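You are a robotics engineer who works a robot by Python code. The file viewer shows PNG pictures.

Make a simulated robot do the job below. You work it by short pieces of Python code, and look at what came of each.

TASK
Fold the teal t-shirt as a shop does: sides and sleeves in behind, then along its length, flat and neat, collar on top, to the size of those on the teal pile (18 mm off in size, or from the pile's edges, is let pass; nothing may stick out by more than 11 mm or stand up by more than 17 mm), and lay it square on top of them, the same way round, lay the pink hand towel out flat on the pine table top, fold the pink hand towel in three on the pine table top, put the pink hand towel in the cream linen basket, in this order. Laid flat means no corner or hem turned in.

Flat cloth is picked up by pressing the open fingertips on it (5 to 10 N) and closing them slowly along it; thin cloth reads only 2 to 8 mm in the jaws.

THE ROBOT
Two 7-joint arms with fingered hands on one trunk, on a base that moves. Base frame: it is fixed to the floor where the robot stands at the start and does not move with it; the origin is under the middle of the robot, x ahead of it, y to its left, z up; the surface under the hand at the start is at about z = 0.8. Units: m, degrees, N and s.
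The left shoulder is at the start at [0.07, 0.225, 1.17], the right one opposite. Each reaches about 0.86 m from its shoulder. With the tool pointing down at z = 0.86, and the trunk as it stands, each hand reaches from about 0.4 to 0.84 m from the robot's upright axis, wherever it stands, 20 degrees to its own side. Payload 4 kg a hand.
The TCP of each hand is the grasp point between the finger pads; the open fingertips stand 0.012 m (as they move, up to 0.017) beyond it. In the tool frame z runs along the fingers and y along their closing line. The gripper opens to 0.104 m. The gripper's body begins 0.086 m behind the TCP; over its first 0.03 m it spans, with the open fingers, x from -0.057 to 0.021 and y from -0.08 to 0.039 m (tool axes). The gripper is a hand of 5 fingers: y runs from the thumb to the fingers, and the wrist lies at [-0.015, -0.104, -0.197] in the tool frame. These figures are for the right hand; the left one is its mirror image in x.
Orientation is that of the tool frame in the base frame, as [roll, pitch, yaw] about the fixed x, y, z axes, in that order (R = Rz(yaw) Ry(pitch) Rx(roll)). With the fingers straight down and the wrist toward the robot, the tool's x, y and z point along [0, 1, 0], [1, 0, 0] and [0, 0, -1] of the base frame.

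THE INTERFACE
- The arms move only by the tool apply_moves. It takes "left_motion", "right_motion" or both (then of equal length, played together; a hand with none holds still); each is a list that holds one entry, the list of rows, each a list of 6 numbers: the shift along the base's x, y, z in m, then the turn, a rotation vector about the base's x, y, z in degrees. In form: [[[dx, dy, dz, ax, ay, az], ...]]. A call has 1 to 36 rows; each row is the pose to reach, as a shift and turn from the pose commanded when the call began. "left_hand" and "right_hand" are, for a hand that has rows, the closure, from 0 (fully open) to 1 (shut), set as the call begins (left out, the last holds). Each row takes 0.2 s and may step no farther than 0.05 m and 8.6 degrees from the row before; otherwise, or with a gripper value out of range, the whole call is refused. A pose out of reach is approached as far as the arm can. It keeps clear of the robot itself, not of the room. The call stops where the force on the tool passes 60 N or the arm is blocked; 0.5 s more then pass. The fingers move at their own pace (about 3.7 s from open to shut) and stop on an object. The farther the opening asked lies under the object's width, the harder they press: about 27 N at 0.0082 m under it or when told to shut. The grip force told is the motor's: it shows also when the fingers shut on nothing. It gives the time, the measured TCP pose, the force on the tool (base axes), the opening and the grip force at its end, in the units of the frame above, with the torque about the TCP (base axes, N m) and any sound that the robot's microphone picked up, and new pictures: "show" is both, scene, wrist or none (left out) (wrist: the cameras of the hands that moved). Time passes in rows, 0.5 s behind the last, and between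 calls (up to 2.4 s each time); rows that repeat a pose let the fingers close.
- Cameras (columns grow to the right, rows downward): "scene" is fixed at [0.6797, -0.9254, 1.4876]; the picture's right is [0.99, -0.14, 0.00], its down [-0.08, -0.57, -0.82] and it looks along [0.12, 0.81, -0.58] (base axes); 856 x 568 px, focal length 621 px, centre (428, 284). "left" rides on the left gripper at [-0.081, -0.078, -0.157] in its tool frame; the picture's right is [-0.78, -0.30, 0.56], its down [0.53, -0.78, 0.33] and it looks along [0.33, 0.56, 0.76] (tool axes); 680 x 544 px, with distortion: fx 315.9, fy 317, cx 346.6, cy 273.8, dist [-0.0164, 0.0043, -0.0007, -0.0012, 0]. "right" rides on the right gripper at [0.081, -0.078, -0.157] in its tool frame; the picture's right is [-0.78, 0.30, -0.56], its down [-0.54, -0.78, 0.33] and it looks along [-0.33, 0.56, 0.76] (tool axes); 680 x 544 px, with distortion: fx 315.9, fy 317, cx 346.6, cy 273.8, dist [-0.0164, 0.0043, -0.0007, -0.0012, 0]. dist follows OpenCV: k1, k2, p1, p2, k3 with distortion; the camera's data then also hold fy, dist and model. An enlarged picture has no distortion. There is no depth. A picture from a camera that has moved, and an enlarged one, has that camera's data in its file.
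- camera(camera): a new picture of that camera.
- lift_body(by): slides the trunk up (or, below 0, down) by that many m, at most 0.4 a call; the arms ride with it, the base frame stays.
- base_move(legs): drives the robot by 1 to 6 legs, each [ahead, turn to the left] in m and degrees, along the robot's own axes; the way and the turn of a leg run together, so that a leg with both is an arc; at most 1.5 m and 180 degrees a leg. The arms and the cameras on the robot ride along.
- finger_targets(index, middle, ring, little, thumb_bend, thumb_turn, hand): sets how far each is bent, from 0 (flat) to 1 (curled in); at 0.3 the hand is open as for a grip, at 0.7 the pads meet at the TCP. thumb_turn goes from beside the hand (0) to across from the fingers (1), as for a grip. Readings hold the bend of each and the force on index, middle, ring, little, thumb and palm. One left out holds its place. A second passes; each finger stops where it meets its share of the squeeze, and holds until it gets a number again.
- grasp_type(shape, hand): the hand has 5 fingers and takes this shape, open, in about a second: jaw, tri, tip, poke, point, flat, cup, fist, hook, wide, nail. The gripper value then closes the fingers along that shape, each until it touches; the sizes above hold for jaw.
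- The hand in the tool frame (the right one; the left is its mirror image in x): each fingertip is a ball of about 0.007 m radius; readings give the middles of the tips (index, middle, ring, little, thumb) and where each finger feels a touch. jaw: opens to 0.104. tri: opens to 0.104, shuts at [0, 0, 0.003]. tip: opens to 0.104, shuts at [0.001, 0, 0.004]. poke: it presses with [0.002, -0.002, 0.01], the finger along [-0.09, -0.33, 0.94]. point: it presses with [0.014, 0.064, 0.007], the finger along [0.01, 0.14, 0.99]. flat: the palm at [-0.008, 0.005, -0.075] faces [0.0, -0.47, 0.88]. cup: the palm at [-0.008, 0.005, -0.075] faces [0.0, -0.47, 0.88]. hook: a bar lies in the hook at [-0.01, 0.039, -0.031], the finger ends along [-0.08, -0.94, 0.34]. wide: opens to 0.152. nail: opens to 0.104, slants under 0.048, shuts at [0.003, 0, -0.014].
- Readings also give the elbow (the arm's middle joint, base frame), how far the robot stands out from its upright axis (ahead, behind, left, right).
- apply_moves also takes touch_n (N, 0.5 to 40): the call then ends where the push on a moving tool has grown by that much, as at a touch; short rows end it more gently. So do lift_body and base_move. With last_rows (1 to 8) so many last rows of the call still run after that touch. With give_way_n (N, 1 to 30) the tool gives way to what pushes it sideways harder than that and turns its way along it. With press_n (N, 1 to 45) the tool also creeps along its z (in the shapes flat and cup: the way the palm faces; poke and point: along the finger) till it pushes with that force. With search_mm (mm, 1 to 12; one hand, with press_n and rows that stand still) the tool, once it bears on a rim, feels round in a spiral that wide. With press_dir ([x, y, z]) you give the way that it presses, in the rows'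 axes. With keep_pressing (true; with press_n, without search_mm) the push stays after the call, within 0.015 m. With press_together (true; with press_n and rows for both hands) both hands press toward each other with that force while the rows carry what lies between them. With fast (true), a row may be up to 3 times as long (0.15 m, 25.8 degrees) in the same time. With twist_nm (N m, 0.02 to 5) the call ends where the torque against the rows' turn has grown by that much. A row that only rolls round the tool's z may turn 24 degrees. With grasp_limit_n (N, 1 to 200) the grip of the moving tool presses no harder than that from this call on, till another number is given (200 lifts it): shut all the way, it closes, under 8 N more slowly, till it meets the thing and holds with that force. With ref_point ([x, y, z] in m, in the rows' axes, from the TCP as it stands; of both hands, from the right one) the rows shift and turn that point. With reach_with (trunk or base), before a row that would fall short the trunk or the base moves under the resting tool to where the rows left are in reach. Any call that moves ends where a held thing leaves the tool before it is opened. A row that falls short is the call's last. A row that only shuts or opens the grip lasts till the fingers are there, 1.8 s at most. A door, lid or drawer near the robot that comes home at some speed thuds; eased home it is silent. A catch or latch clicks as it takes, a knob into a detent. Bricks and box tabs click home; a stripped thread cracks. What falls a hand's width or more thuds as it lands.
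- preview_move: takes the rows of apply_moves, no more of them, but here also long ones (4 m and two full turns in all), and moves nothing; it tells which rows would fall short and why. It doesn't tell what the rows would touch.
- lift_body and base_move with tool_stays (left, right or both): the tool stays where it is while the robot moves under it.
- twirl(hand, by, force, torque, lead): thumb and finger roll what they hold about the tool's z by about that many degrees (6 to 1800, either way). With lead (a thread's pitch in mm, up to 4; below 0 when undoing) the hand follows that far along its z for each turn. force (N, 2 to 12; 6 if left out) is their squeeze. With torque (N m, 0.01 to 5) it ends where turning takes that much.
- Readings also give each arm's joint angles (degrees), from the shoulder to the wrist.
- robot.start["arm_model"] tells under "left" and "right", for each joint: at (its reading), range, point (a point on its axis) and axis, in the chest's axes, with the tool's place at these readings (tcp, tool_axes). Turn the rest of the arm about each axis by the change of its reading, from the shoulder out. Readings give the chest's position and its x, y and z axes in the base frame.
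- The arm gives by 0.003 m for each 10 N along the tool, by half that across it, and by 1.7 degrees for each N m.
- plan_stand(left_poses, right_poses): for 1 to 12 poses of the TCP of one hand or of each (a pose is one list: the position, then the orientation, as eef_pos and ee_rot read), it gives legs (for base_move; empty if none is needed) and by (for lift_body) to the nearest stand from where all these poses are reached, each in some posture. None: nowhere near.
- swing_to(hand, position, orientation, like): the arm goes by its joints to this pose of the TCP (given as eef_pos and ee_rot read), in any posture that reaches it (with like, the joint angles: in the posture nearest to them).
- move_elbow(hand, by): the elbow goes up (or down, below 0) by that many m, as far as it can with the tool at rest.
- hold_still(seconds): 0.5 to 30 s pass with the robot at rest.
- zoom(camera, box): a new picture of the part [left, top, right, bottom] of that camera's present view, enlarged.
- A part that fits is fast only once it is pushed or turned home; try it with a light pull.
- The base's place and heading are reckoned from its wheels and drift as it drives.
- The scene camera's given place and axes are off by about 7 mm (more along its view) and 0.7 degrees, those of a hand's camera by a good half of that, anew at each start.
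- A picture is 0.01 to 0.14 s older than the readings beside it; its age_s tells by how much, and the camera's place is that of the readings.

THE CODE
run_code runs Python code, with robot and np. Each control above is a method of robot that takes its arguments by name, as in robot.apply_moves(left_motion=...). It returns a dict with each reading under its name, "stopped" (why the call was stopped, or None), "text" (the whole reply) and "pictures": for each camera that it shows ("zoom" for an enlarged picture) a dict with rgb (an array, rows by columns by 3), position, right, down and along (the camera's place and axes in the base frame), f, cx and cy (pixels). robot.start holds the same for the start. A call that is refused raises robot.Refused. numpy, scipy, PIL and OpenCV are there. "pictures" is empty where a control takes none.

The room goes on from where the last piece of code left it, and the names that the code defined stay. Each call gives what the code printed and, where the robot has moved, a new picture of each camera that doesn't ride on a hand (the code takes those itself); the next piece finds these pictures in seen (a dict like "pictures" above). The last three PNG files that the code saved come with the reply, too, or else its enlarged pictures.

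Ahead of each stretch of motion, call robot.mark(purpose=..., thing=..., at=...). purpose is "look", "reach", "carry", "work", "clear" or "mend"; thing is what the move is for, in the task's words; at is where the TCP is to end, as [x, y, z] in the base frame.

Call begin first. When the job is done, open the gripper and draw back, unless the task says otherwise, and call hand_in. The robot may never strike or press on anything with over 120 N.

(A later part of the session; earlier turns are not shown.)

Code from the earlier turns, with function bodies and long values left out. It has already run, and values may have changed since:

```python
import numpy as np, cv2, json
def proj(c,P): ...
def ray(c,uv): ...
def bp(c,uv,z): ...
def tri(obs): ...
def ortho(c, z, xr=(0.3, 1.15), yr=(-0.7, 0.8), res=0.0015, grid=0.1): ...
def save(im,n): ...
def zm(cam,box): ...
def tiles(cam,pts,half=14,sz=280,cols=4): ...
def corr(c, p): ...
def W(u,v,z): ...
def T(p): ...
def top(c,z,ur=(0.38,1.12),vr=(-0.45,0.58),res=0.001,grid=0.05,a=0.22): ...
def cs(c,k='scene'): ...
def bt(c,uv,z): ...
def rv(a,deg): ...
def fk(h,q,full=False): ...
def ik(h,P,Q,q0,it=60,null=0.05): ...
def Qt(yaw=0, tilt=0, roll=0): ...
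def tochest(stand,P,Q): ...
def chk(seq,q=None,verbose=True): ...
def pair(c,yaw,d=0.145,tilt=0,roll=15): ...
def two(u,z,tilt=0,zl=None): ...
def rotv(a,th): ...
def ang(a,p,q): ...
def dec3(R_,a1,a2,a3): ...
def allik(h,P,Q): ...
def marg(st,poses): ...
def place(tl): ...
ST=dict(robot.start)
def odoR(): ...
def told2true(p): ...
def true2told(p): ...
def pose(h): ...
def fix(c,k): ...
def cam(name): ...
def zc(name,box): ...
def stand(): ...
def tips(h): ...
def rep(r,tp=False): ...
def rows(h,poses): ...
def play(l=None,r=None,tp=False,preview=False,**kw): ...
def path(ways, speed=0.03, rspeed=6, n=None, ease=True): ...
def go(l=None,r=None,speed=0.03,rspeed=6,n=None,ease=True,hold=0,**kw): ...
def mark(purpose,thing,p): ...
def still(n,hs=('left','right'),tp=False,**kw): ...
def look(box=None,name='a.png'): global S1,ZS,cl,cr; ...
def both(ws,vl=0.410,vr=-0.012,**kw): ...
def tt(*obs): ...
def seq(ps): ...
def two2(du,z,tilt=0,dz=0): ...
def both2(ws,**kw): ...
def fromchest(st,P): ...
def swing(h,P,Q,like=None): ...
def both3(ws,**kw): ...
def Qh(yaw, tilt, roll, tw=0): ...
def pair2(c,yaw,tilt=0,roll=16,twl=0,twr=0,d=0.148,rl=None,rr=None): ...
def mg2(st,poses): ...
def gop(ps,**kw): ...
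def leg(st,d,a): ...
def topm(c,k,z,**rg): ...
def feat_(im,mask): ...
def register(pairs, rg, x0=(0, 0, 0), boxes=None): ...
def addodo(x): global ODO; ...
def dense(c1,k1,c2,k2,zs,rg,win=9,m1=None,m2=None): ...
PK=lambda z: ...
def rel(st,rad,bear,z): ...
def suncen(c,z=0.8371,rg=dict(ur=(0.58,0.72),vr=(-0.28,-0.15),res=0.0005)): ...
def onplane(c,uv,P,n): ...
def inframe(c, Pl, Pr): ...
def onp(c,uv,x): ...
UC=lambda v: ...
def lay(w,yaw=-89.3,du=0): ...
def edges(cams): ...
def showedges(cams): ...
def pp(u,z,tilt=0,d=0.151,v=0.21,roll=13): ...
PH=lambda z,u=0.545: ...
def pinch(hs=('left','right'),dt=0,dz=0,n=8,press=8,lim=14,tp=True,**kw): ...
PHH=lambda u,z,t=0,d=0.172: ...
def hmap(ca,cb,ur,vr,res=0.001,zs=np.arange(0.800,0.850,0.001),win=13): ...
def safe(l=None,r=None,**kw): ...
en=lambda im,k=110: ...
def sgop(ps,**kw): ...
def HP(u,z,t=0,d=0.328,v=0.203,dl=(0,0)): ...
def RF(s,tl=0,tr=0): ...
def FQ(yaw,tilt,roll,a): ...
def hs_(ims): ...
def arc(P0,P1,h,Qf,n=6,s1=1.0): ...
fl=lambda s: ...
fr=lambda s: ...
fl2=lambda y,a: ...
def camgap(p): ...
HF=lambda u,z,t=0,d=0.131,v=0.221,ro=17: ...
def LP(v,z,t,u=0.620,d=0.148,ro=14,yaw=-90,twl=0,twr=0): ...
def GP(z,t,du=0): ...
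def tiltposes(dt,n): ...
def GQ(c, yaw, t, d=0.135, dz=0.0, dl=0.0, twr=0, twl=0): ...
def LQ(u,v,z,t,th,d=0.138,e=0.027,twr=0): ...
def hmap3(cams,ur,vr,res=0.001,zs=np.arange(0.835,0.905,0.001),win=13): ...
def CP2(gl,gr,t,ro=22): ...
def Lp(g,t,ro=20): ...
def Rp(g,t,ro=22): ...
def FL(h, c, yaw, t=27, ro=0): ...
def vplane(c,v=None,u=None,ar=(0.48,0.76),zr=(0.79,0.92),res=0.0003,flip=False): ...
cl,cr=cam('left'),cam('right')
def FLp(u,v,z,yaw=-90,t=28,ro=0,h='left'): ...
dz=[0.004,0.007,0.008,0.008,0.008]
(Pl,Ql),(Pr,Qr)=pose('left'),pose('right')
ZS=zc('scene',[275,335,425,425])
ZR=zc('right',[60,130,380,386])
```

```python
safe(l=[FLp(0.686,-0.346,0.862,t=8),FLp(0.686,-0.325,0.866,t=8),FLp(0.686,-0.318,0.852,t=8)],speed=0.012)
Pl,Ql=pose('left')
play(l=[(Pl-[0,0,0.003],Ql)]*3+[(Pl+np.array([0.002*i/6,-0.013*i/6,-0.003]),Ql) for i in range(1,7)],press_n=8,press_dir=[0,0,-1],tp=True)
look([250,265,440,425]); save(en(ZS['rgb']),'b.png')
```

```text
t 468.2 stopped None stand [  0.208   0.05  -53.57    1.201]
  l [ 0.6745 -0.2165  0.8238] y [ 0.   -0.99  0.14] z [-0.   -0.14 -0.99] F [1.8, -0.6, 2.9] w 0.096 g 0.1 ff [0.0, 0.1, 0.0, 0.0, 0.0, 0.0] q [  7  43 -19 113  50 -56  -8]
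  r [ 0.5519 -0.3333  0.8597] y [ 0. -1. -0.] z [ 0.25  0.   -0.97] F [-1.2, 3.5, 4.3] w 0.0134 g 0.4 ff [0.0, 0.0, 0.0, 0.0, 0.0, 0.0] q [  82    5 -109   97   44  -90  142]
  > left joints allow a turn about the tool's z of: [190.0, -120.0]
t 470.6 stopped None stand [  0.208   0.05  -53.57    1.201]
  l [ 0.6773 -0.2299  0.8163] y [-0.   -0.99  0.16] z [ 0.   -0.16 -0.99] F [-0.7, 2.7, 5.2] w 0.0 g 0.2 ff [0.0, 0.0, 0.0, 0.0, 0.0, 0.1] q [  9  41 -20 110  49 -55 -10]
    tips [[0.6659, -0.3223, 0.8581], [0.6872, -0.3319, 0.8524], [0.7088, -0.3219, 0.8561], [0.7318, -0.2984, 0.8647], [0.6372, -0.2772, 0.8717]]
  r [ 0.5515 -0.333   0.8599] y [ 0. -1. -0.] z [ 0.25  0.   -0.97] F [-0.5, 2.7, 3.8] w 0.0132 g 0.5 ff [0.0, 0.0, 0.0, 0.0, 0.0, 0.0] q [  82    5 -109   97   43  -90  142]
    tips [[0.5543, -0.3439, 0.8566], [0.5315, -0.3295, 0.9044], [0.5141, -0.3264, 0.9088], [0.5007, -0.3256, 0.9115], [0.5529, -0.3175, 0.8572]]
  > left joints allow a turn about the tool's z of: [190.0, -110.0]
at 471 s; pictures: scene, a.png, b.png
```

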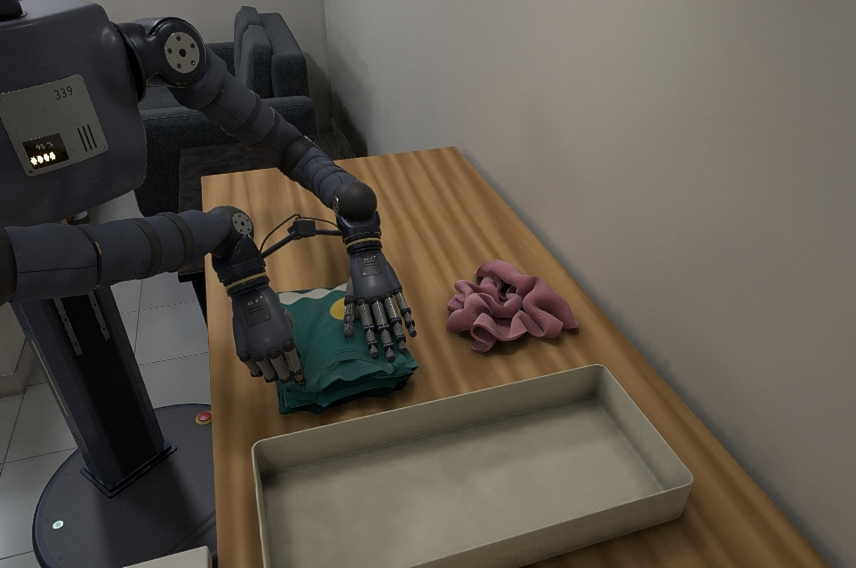

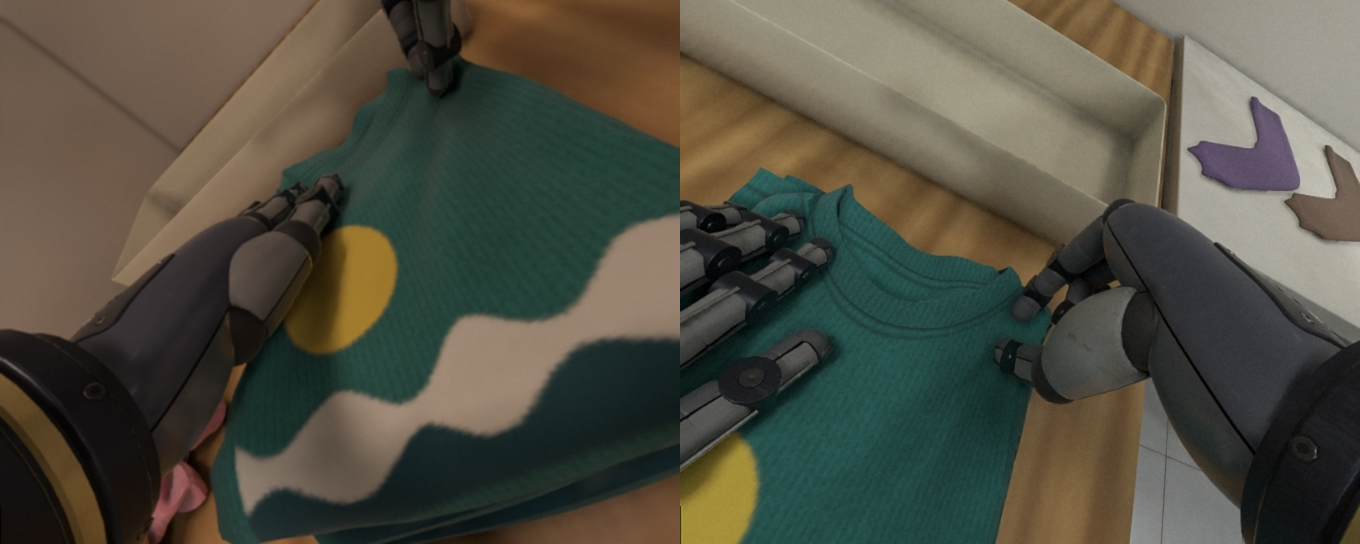

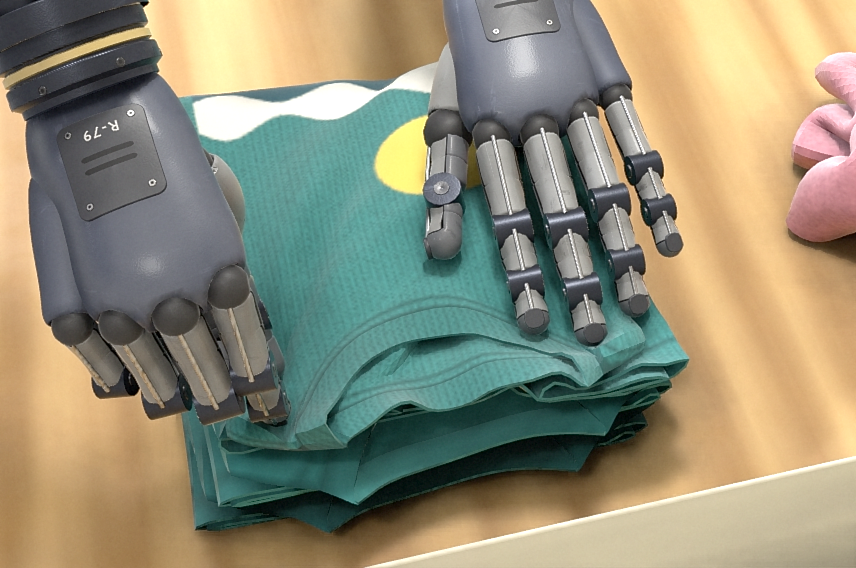

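```python
(Pl,Ql),(Pr,Qr)=pose('left'),pose('right')
Robs=(np.array([0.47,-0.31,0.97]),Qt(0,5,0))
print(mg2(stand(),{'left':FLp(0.69,-0.2,0.85,t=25),'right':Robs}))
mark('work','teal t-shirt: pat the fold end flat',FLp(0.685,-0.2,0.85,t=26)[0])
safe(l=[(Pl+[0,0,0.02],Ql),(Pl+[0,0.015,0.055],Ql),FLp(0.688,-0.24,0.925,t=18),FLp(0.688,-0.195,0.915,t=25)],
     r=[(Pr+[0,0,0.02],Qr),(Pr+[-0.01,0,0.055],Qt(-82,0,-12)),(np.array([0.50,-0.32,0.955]),Qt(-42,2,-6)),Robs],speed=0.03)
look([250,265,440,425]); ZL=zc('left',[270,90,610,362]); ZR=zc('right',[0,60,400,380]); save(hs_([en(ZL['rgb']),en(ZR['rgb'])]),'a.png'); save(en(ZS['rgb']),'b.png')
```

```text
[30, 21]
t 471.7 stopped stopped in row 4 (right hand): the held thing left the tool; the commanded pose is now the measured one stand [  0.208   0.05  -53.57    1.202]
  l [ 0.6771 -0.2091  0.8698] y [ 0.   -0.99  0.15] z [ 0.   -0.15 -0.99] F [2.8, -1.6, 0.1] w 0.096 g 0.1 ff [0.0, 0.1, 0.0, 0.0, 0.1, 0.1] q [  9  46 -16 118  53 -61  -5]
  r [ 0.5362 -0.3349  0.9191] y [ 0.19 -0.98  0.01] z [ 0.19  0.03 -0.98] F [-0.9, 0.0, -0.3] w 0.0207 g 0.0 ff [0.0, 0.0, 0.0, 0.1, 0.1, 0.0] q [  89   10 -106  106   48  -89  131]
  > left joints allow a turn about the tool's z of: [190.0, -110.0]
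  > right joints allow a turn about the tool's z of: [70.0, -250.0]
  > stopped in row 4 (right hand): the held thing left the tool; the commanded pose is now the measured one
at 472 s; pictures: scene, a.png, b.png
```

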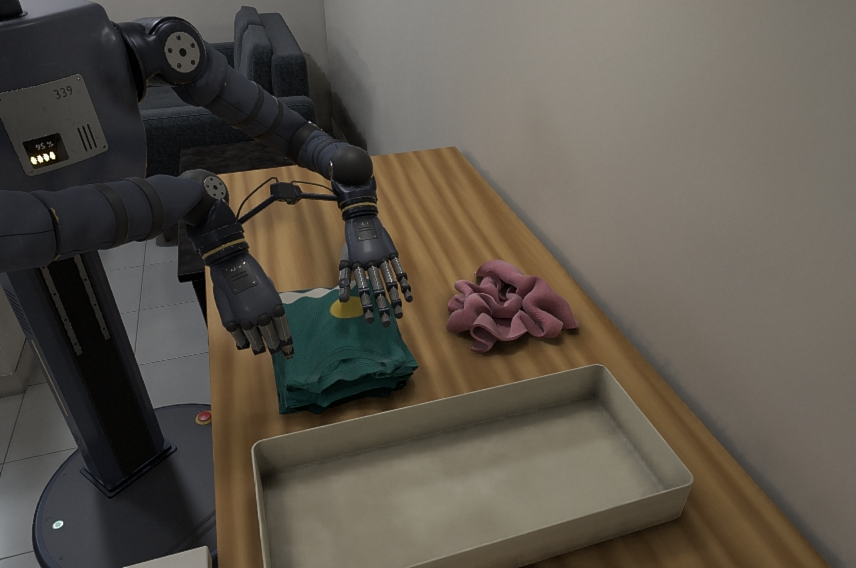

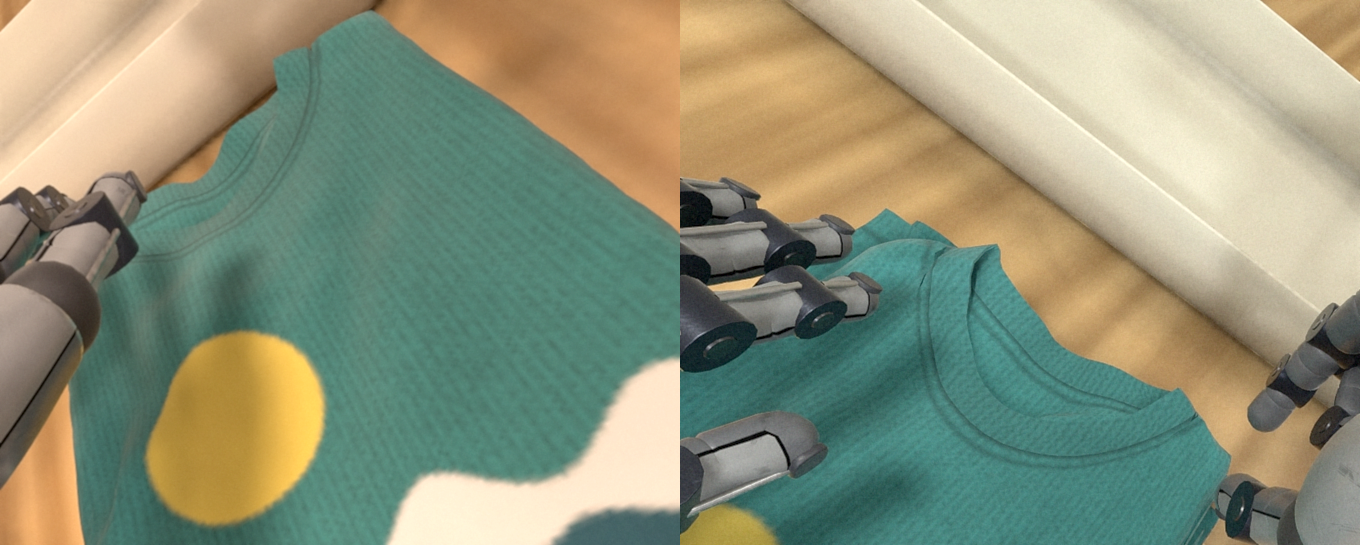

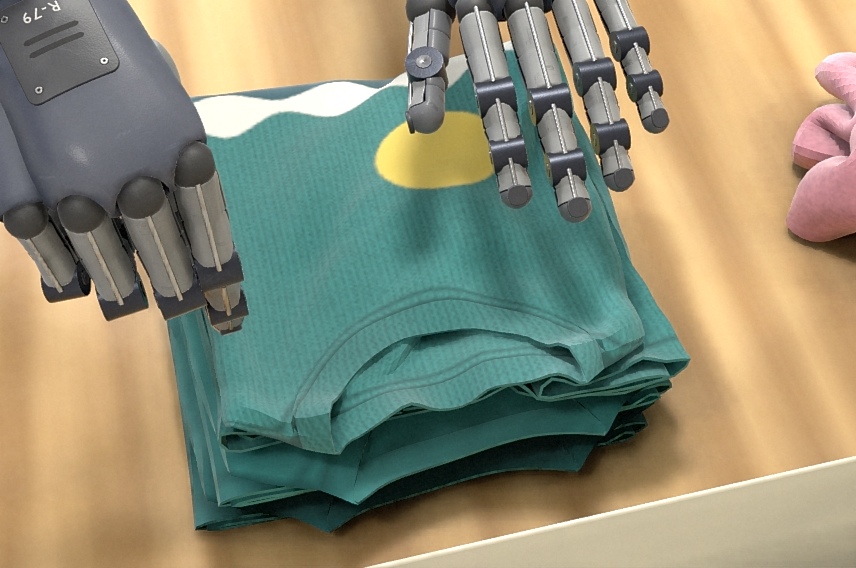

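```python
safe(l=[FLp(0.688,-0.24,0.925,t=18),FLp(0.688,-0.195,0.915,t=25)],
     r=[(np.array([0.50,-0.32,0.955]),Qt(-42,2,-6)),Robs],speed=0.03,rspeed=7)
look([250,265,440,425]); ZL=zc('left',[270,90,610,362]); ZR=zc('right',[0,0,400,320]); save(hs_([en(ZL['rgb']),en(ZR['rgb'])]),'a.png'); save(en(ZS['rgb']),'b.png')
```

```text
t 474.9 stopped None stand [  0.208   0.05  -53.57    1.203]
  l [ 0.677  -0.1081  0.8596] y [ 0.   -0.91  0.42] z [-0.   -0.42 -0.91] F [2.2, -2.5, 1.2] w 0.096 g 0.0 ff [0.0, 0.0, 0.0, 0.0, 0.1, 0.0] q [-35  54  12 123  82 -28 -37]
  r [ 0.4704 -0.3102  0.9704] y [ 1.   -0.    0.09] z [ 0.09  0.   -1.  ] F [-0.8, 0.3, -1.2] w 0.0176 g 0.1 ff [0.0, 0.0, 0.0, 0.0, 0.1, 0.0] q [ 106   34 -117  124   55  -37   57]
  > left joints allow a turn about the tool's z of: [190.0, -80.0]
  > right joints allow a turn about the tool's z of: [130.0, -10.0]
at 475 s; pictures: scene, a.png, b.png
```

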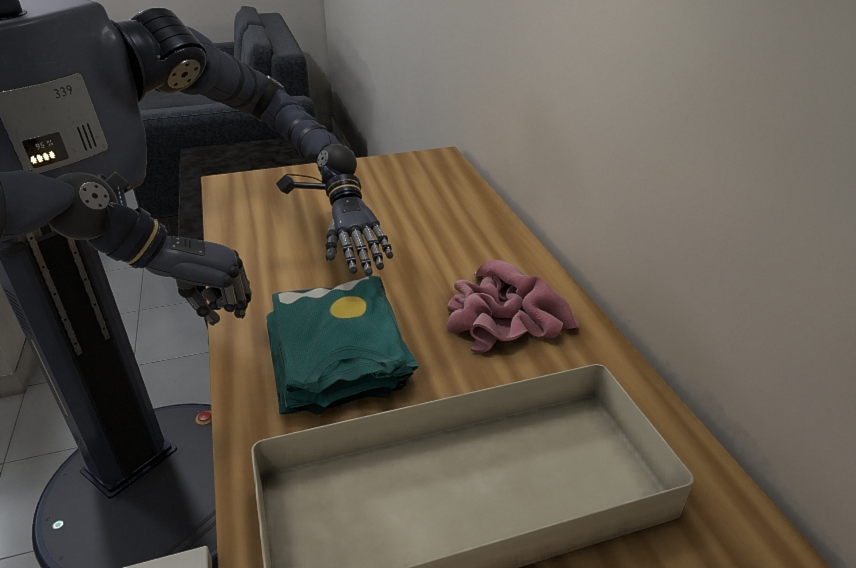

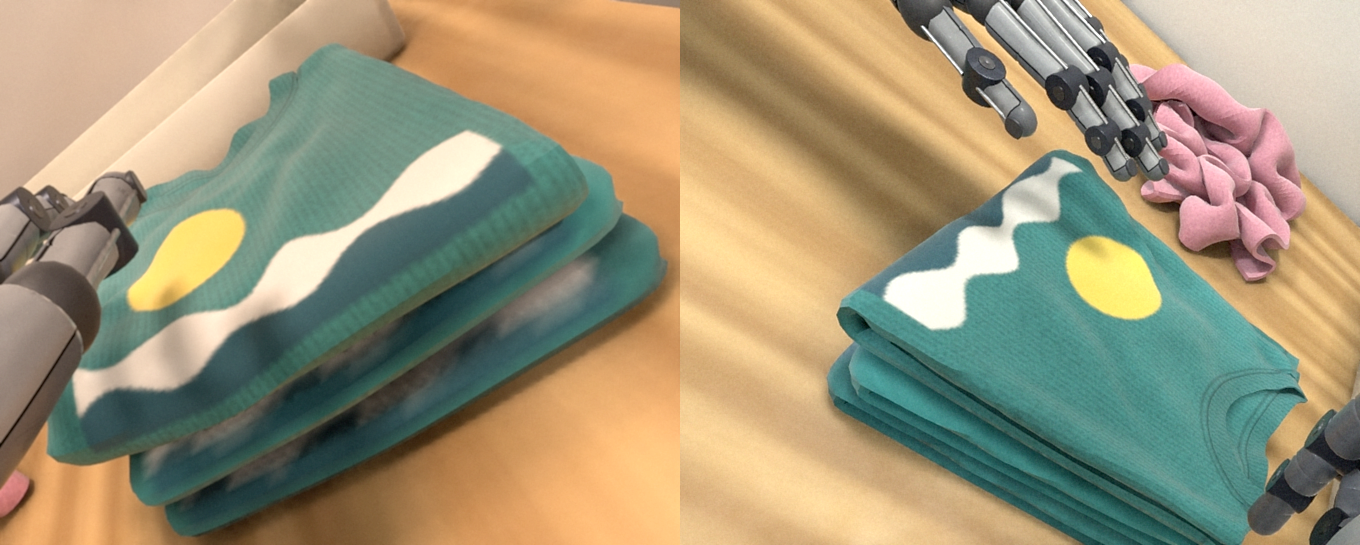

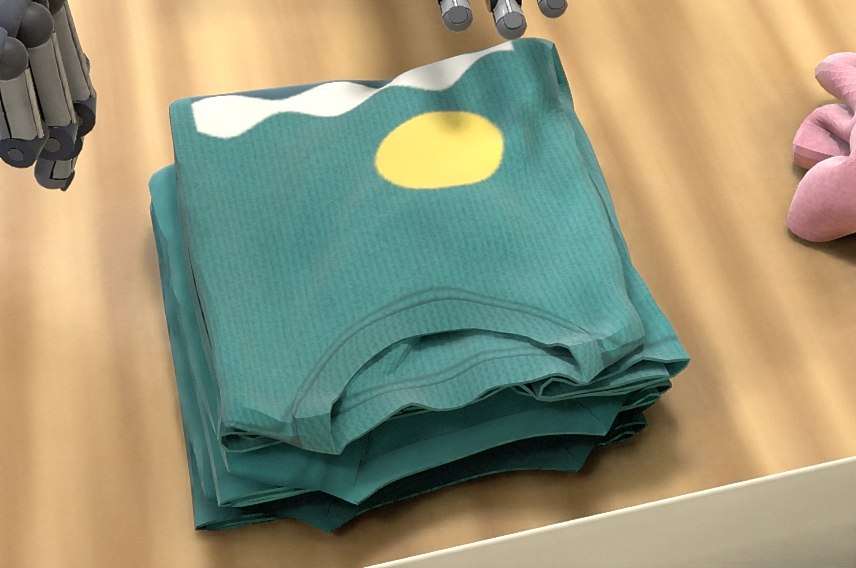

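```python
print('white near-front'); tt((ZS,(197,131)),(ZL,(471,131)),(ZR,(250,329)))
print('white near-back'); tt((ZS,(192,101)),(ZL,(503,149)),(ZR,(202,298)))
print('white far-front'); tt((ZS,(513,49)),(ZL,(73,370)),(ZR,(401,169)))
print('white far-back'); tt((ZL,(80,416)),(ZR,(374,158)))
print('near corner'); tt((ZS,(170,107)),(ZL,(572,157)),(ZR,(160,305)))
print('far corner'); tt((ZS,(553,42)),(ZL,(48,422)),(ZR,(382,152)))
print('pile near corner'); tt((ZS,(150,185)),(ZL,(607,172)),(ZR,(171,366)))
print('sun'); tt((ZS,(440,150)),(ZL,(186,260)),(ZR,(434,277)))
print('L tip'); tt((ZS,(588,384)),(ZR,(627,400)))
save(hs_([vplane(ZL,v=-0.135,flip=True,res=0.0004),vplane(ZR,u=0.533,ar=(-0.40,-0.10),flip=True,res=0.0004)]),'a.png')
```

```text
white near-front
[ 0.546  -0.1605  0.8699] [[0.4, -3.6], [6.2, 1.5], [4.5, 1.8]]
white near-back
[ 0.5463 -0.1383  0.8713] [[0.1, -2.7], [8.5, 0.9], [5.7, 0.9]]
white far-front
[ 0.6972 -0.1573  0.8843] [[-1.3, -4.6], [2.4, 3.6], [2.8, 2.7]]
white far-back
[ 0.698  -0.1386  0.8783] [[1.5, 0.3], [0.5, -0.7]]
near corner
[ 0.536  -0.1278  0.8636] [[-0.2, -4.1], [9.7, 1.8], [7.4, 2.5]]
far corner
[ 0.7155 -0.1432  0.876 ] [[-10.7, -5.3], [3.4, 14.3], [11.1, 2.7]]
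pile near corner
[ 0.5225 -0.1452  0.8387] [[2.1, -14.3], [13.2, 6.7], [12.8, 11.6]]
sun
[ 0.6499 -0.2093  0.8712] [[-1.3, -4.0], [2.1, 3.3], [2.7, 1.8]]
L tip
[ 0.6789 -0.3692  0.8597] [[2.2, -3.3], [-0.4, 2.0]]
at 475 s; pictures: a.png
```

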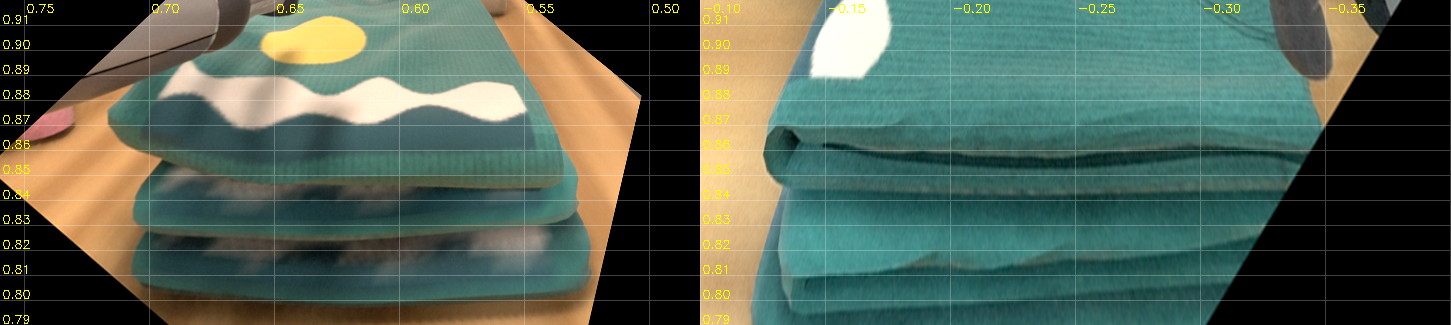

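```python
def PM(u,v,z,yaw=-90,t=30,ro=0):
    Q=Qt(yaw,t,ro); return (np.array([u,v,z])-Q@np.array([0.008,0.005,-0.075]),Q)
safe(l=[PM(0.690,-0.135,0.915),PM(0.690,-0.165,0.895)],speed=0.025)
P,Q=pose('left')
play(l=[(P+[0,-0.0003*i,-0.006*i],Q) for i in range(1,9)],touch_n=12,tp=True)
print('palm',np.round(pose('left')[0]+pose('left')[1]@[0.008,0.005,-0.075],4),ST['left_touch'])
look([250,265,440,425]); ZR=zc('right',[0,0,400,320]); save(hs_([en(cl['rgb']),en(ZR['rgb'])]),'a.png'); save(en(ZS['rgb']),'b.png')
```

```text
t 477.0 stopped None stand [  0.208   0.05  -53.57    1.203]
  l [ 0.6827 -0.1975  0.8275] y [-0.   -0.87  0.5 ] z [ 0.   -0.5  -0.87] F [1.9, 0.5, -1.4] w 0.096 g 0.1 ff [0.0, 0.1, 0.1, 0.1, 0.0, 0.0] q [-12  45  -8 112  75 -26 -37]
  r [ 0.4706 -0.3101  0.9702] y [ 1.   -0.    0.09] z [ 0.09  0.   -1.  ] F [-0.5, 0.4, -1.0] w 0.0176 g 0.1 ff [0.1, 0.0, 0.0, 0.0, 0.0, 0.1] q [ 106   34 -117  124   55  -37   57]
  > left joints allow a turn about the tool's z of: [260.0, -60.0]
t 479.5 stopped stopped in row 8 (left hand): the force on the tool changed by as much as was asked; the commanded pose now lies on the row's line, as far along as the tool got stand [  0.208   0.05  -53.57    1.203]
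  l [ 0.6821 -0.1992  0.793 ] y [-0.   -0.87  0.5 ] z [ 0.   -0.5  -0.87] F [2.8, -1.0, 3.0] w 0.096 g 0.0 ff [0.0, 0.1, 0.1, 0.0, 0.0, 0.0] q [-10  43 -12 106  81 -24 -47]
    tips [[0.67, -0.2697, 0.8628], [0.6916, -0.2814, 0.8623], [0.7138, -0.2711, 0.8628], [0.7368, -0.246, 0.8624], [0.6417, -0.2241, 0.863]]
  r [ 0.4702 -0.3096  0.9704] y [ 1.   -0.    0.09] z [ 0.09  0.   -1.  ] F [-0.7, -0.7, -0.2] w 0.0176 g 0.1 ff [0.0, 0.0, 0.0, 0.1, 0.0, 0.1] q [ 106   34 -117  124   55  -37   57]
    tips [[0.486, -0.3097, 0.9672], [0.4624, -0.3175, 1.0167], [0.4575, -0.3339, 1.024], [0.4568, -0.3464, 1.031], [0.454, -0.3084, 0.9658]]
  > left joints allow a turn about the tool's z of: [260.0, -60.0]
  > stopped in row 8 (left hand): the force on the tool changed by as much as was asked; the commanded pose now lies on the row's line, as far along as the tool got
palm [ 0.69   -0.1661  0.8605] [None, None, None, None, [0.0059, -0.0332, 0.0112]]
at 480 s; pictures: scene, a.png, b.png
```

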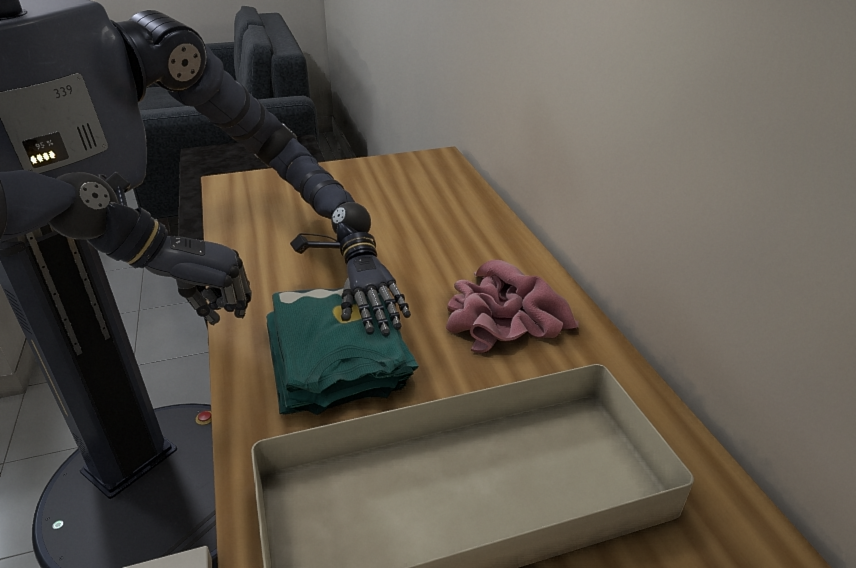

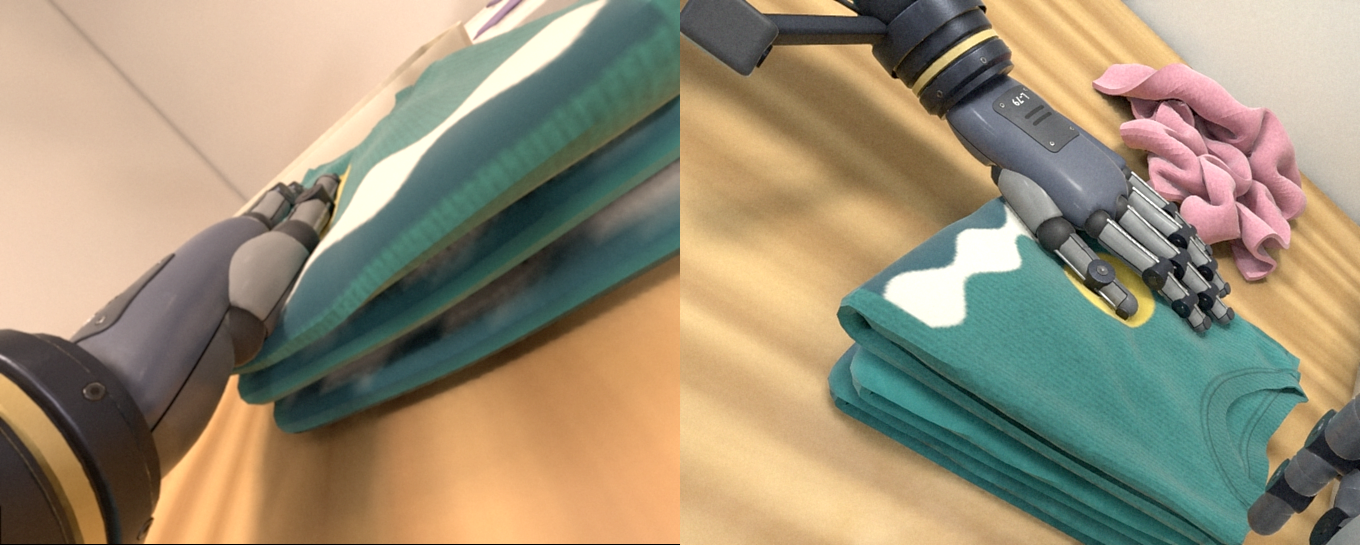

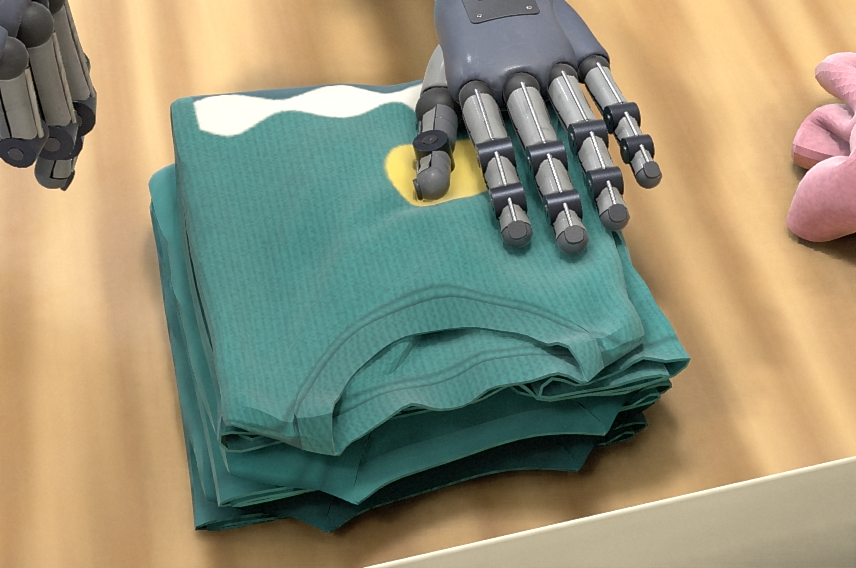

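```python
still(4,hs=('left',),press_n=14,press_dir=[0,0,-1])
print('palm',np.round(pose('left')[0]+pose('left')[1]@[0.008,0.005,-0.075],4))
safe(l=[PM(0.690,-0.166,0.885),PM(0.665,-0.162,0.903),PM(0.628,-0.160,0.900)],speed=0.025)
look([250,265,440,425]); ZR=zc('right',[0,0,400,320]); save(hs_([en(cl['rgb']),en(ZR['rgb'])]),'a.png'); save(en(ZS['rgb']),'b.png')
```

```text
t 480.8 stopped None stand [  0.208   0.05  -53.57    1.203]
  l [ 0.6821 -0.1992  0.7905] y [ 0.   -0.87  0.5 ] z [-0.   -0.5  -0.87] F [1.7, -0.4, 15.8] w 0.096 g 0.2 ff [0.0, 0.0, 0.0, 0.0, 0.1, 0.0] q [-10  43 -12 105  82 -24 -48]
  r [ 0.4692 -0.3093  0.9707] y [ 1.   -0.    0.09] z [ 0.09  0.   -1.  ] F [-0.3, -0.2, -0.8] w 0.0176 g 0.1 ff [0.0, 0.1, 0.0, 0.0, 0.0, 0.0] q [ 106   34 -117  124   55  -37   57]
  > left joints allow a turn about the tool's z of: [260.0, -60.0]
palm [ 0.6901 -0.1661  0.858 ]
t 482.6 stopped None stand [  0.208   0.05  -53.57    1.203]
  l [ 0.6197 -0.1934  0.8255] y [-0.   -0.87  0.5 ] z [ 0.   -0.5  -0.87] F [3.3, 0.0, 0.2] w 0.096 g 0.1 ff [0.1, 0.0, 0.0, 0.0, 0.1, 0.0] q [-18  38  -8 120  57 -28 -27]
  r [ 0.4707 -0.3101  0.9703] y [ 1.   -0.    0.09] z [ 0.09  0.   -1.  ] F [0.4, 0.0, -1.4] w 0.0176 g 0.1 ff [0.0, 0.0, 0.0, 0.1, 0.1, 0.1] q [ 106   34 -117  124   55  -37   57]
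  > left joints allow a turn about the tool's z of: [270.0, -40.0]
at 483 s; pictures: scene, a.png, b.png
```

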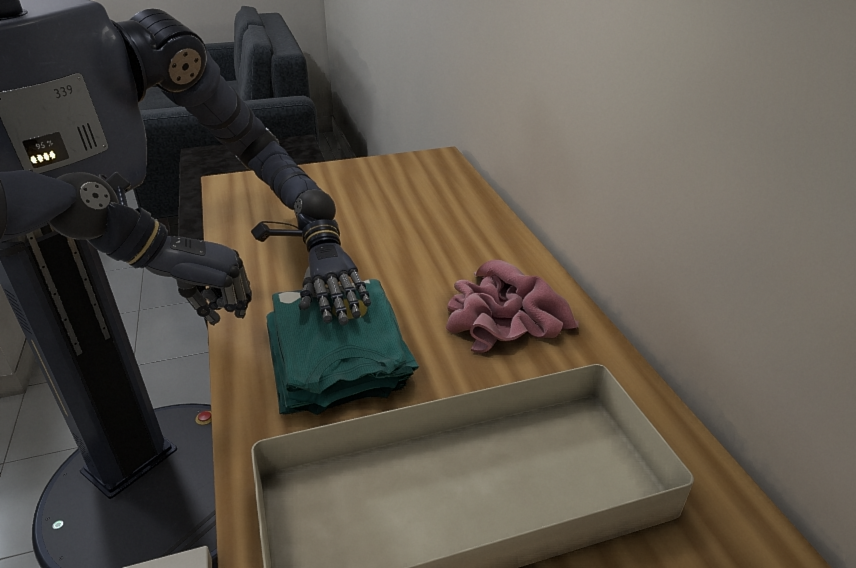

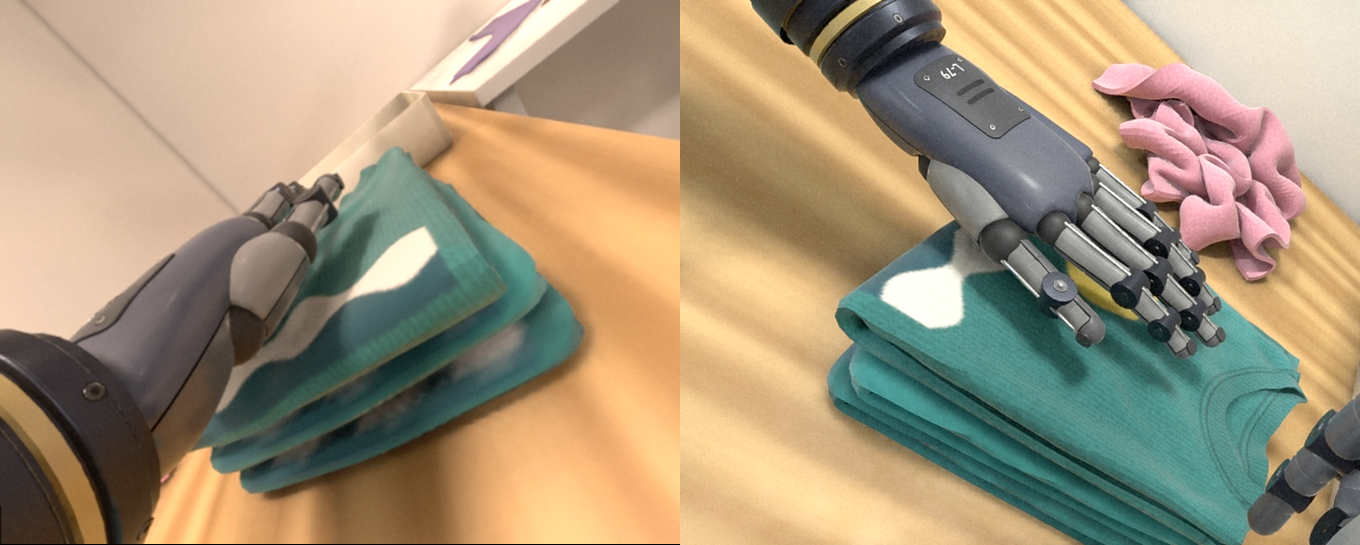

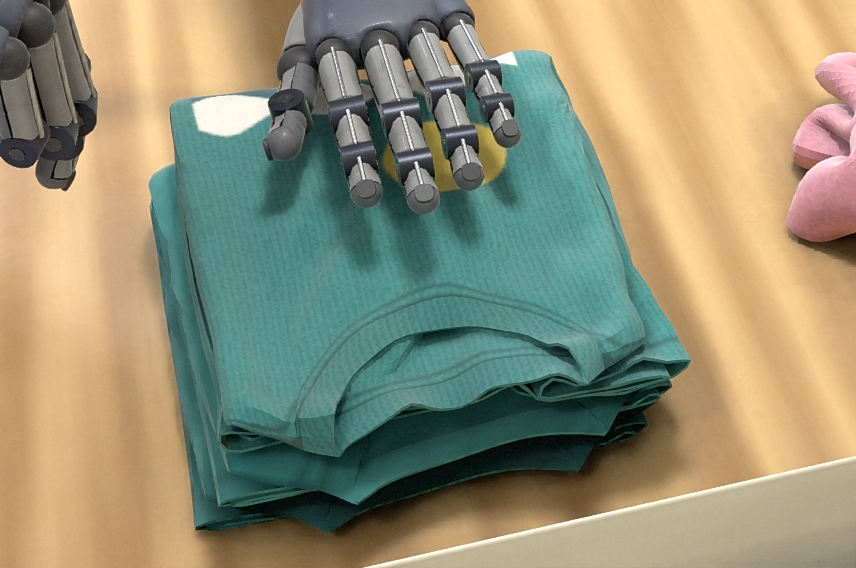

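```python
def pat(u,v,t=30,yaw=-90,z0=0.866,f=14,n=4,via=None):
    w=(via or [])+[PM(u,v,z0+0.02,yaw,t),PM(u,v,z0,yaw,t)]
    import io,contextlib
    with contextlib.redirect_stdout(io.StringIO()):
        safe(l=w,speed=0.022); still(n,hs=('left',),press_n=f,press_dir=[0,0,-1])
    print('palm',np.round(pose('left')[0]+pose('left')[1]@[0.008,0.005,-0.075],4),ST['left_force'],ST['stopped'])
print(mg2(stand(),{'left':PM(0.567,-0.163,0.86),'right':pose('right')}))
pat(0.628,-0.163)
pat(0.567,-0.163,via=[PM(0.626,-0.163,0.885),PM(0.597,-0.163,0.897)])
safe(l=[PM(0.568,-0.160,0.885),PM(0.60,-0.11,0.915,t=27),PM(0.68,-0.05,0.925,t=24)],speed=0.03)
look([250,265,440,425]); ZL=zc('left',[270,60,640,356]); ZR=zc('right',[0,0,400,320]); save(hs_([en(ZL['rgb']),en(ZR['rgb'])]),'a.png'); save(en(ZS['rgb']),'b.png')
```

```text
[23, 21]
palm [ 0.6279 -0.1626  0.8589] [0.2, -0.7, 10.7] None
palm [ 0.566  -0.1626  0.8558] [0.0, 1.0, 13.0] None
t 490.8 stopped None stand [  0.208   0.05  -53.57    1.203]
  l [ 0.6729 -0.0762  0.8478] y [-0.   -0.91  0.41] z [-0.01 -0.41 -0.91] F [0.3, -0.9, 0.2] w 0.096 g 0.0 ff [0.1, 0.0, 0.1, 0.0, 0.0, 0.0] q [-49  62  16 124  97 -17 -49]
  r [ 0.4707 -0.3101  0.9703] y [ 1.   -0.    0.09] z [ 0.09  0.   -1.  ] F [-0.4, -0.8, 0.8] w 0.0176 g 0.2 ff [0.0, 0.0, 0.0, 0.1, 0.0, 0.0] q [ 106   34 -117  124   55  -37   57]
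  > left joints allow a turn about the tool's z of: [190.0, 0.0]
at 491 s; pictures: scene, a.png, b.png
```

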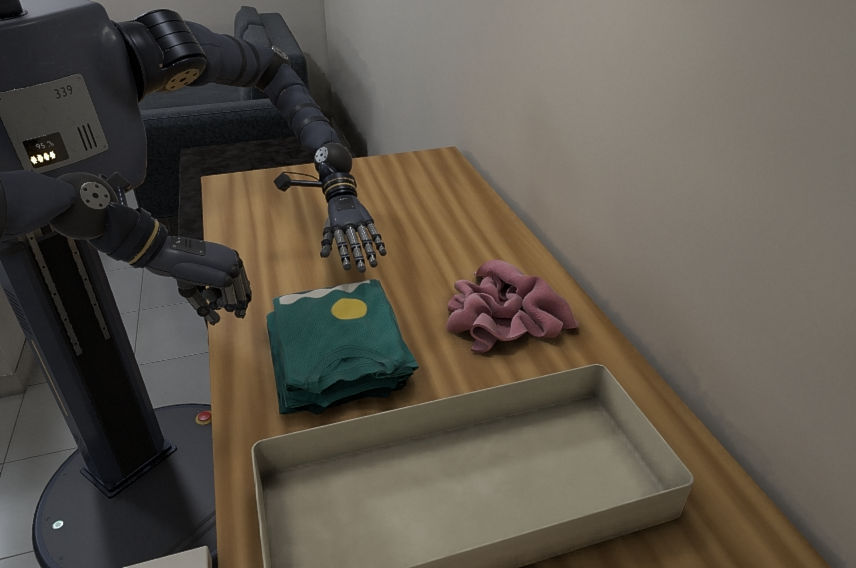

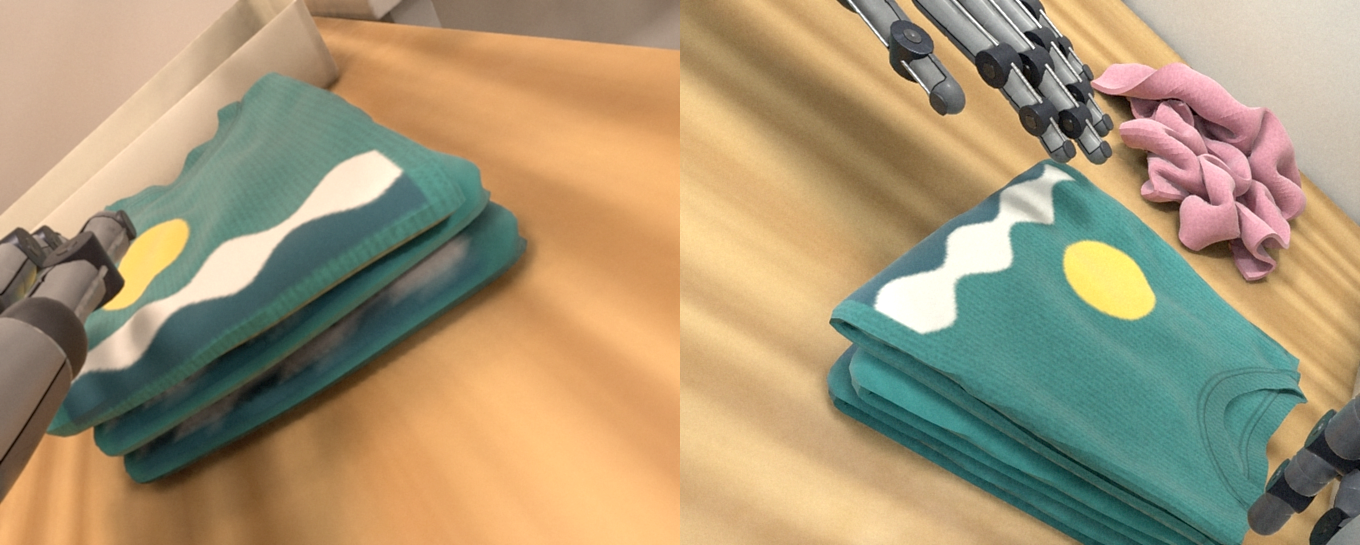

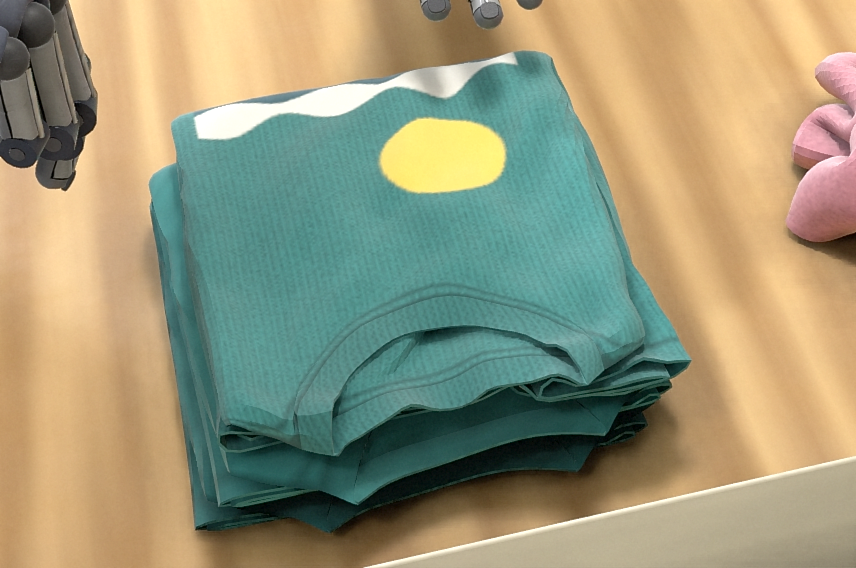

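```python
print('white near-front'); tt((ZS,(197,139)),(ZL,(376,150)),(ZR,(242,333)))
print('white near-back'); tt((ZS,(195,117)),(ZL,(404,171)),(ZR,(194,307)))
print('white far-front'); tt((ZS,(517,65)),(ZR,(394,179)))
print('white far-back'); tt((ZS,(513,53)),(ZR,(366,164)))
print('near corner'); tt((ZS,(172,126)),(ZL,(462,190)),(ZR,(151,320)))
print('far corner'); tt((ZS,(551,57)),(ZL,(47,428)),(ZR,(370,159)))
print('sun'); tt((ZS,(443,155)),(ZL,(140,265)),(ZR,(430,280)))
print('L tip'); tt((ZS,(588,384)),(ZR,(627,400)))
print('L tip top'); tt((ZS,(600,367)),(ZR,(618,386)))
print('L hem'); tt((ZS,(691,361)),(ZR,(619,359)))
print('R tip'); tt((ZS,(333,413)),(ZL,(219,111)))
print('R shoulder'); tt((ZS,(222,425)),(ZL,(272,73)))
save(hs_([vplane(ZL,v=-0.130,flip=True,res=0.0004),vplane(ZR,u=0.533,ar=(-0.40,-0.10),flip=True,res=0.0004)]),'a.png')
save(hs_([en(top(c,0.86,ur=(0.48,0.78),vr=(-0.42,-0.08),res=0.0005)) for c in (ZS,cr)]),'b.png')
```

```text
white near-front
[ 0.5459 -0.1576  0.8636] [[1.3, -4.1], [5.4, 0.7], [4.2, 2.2]]
white near-back
[ 0.5464 -0.1355  0.8608] [[-0.4, -4.2], [5.0, 2.1], [5.4, 2.2]]
white far-front
[ 0.7005 -0.1537  0.8709] [[1.0, -2.9], [-0.2, 2.6]]
white far-back
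[ 0.7027 -0.1347  0.8649] [[0.9, -2.7], [-0.1, 2.5]]
near corner
[ 0.5359 -0.1237  0.8489] [[0.8, -3.2], [7.3, 0.1], [5.8, 1.6]]
far corner
[ 0.7182 -0.1347  0.86  ] [[-6.1, -3.9], [-1.1, 6.5], [5.4, 3.8]]
sun
[ 0.6521 -0.2078  0.8667] [[0.4, -3.9], [4.9, 1.9], [3.1, -0.1]]
L tip
[ 0.6788 -0.3692  0.8595] [[2.0, -3.0], [-0.4, 1.9]]
L tip top
[ 0.6868 -0.3589  0.8581] [[2.3, -3.7], [-0.5, 2.3]]
L hem
[ 0.7267 -0.3568  0.8485] [[1.9, -3.4], [-0.4, 1.9]]
R tip
[ 0.576  -0.3638  0.8662] [[3.1, -0.6], [1.6, -1.2]]
R shoulder
[ 0.5349 -0.3565  0.8647] [[8.1, -0.5], [3.9, -3.8]]
at 491 s; pictures: a.png, b.png
```

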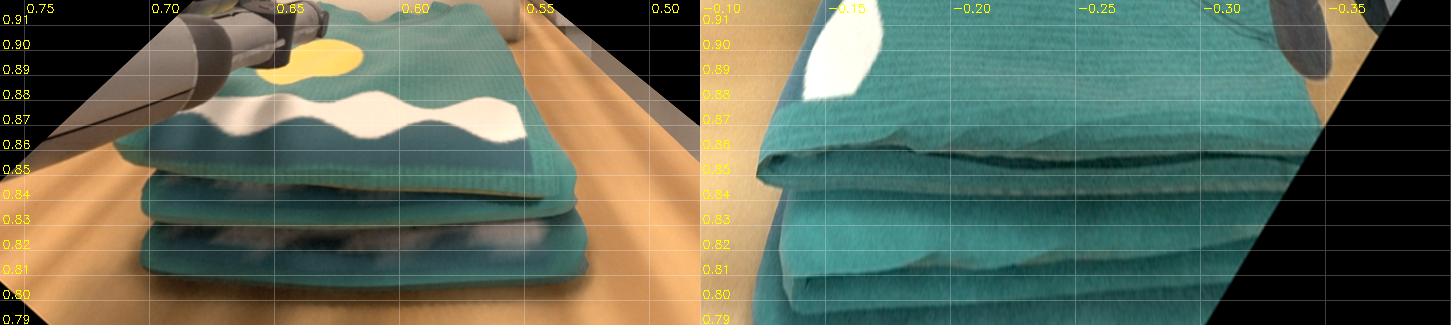

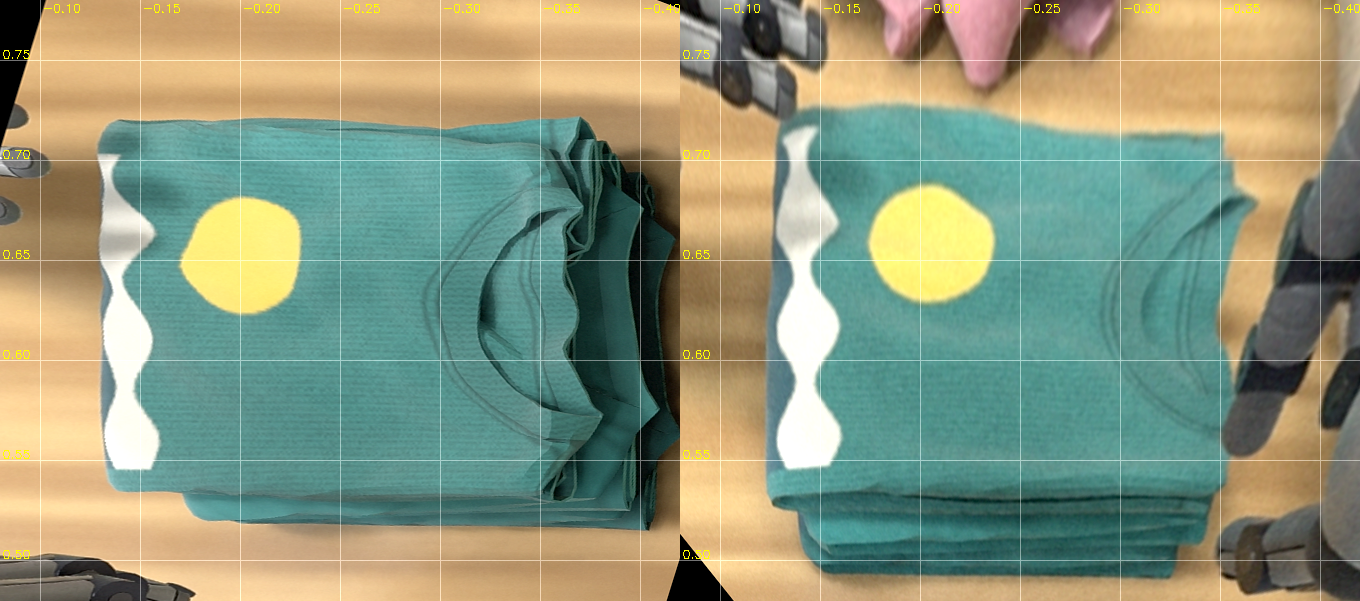

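```python
st=stand()
for t in (-62,-50,-40,-30):
    for ro in (0,):
        p=FLp(0.62,-0.112,0.812,t=t,ro=ro); print('left back',t,mg2(st,{'left':p,'right':pose('right')}),np.round(p[0],3))
for yaw in (0,10,20):
    p=FLp(0.71,-0.07,0.843,yaw=yaw,t=28,h='right'); print('right ulnar',yaw,mg2(st,{'left':pose('left'),'right':p}),np.round(p[0],3))
```

```text
left back -62 [27, 21] [ 0.609 -0.045  0.903]
left back -50 [18, 21] [ 0.609 -0.029  0.887]
left back -40 [12, 21] [ 0.609 -0.018  0.871]
left back -30 [7, 21] [ 0.609 -0.011  0.854]
right ulnar 0 [21, 21] [ 0.626 -0.059  0.783]
right ulnar 10 [21, 25] [ 0.626 -0.074  0.783]
right ulnar 20 [21, 27] [ 0.628 -0.088  0.783]
at 491 s; pictures: none, as the robot has not moved
```

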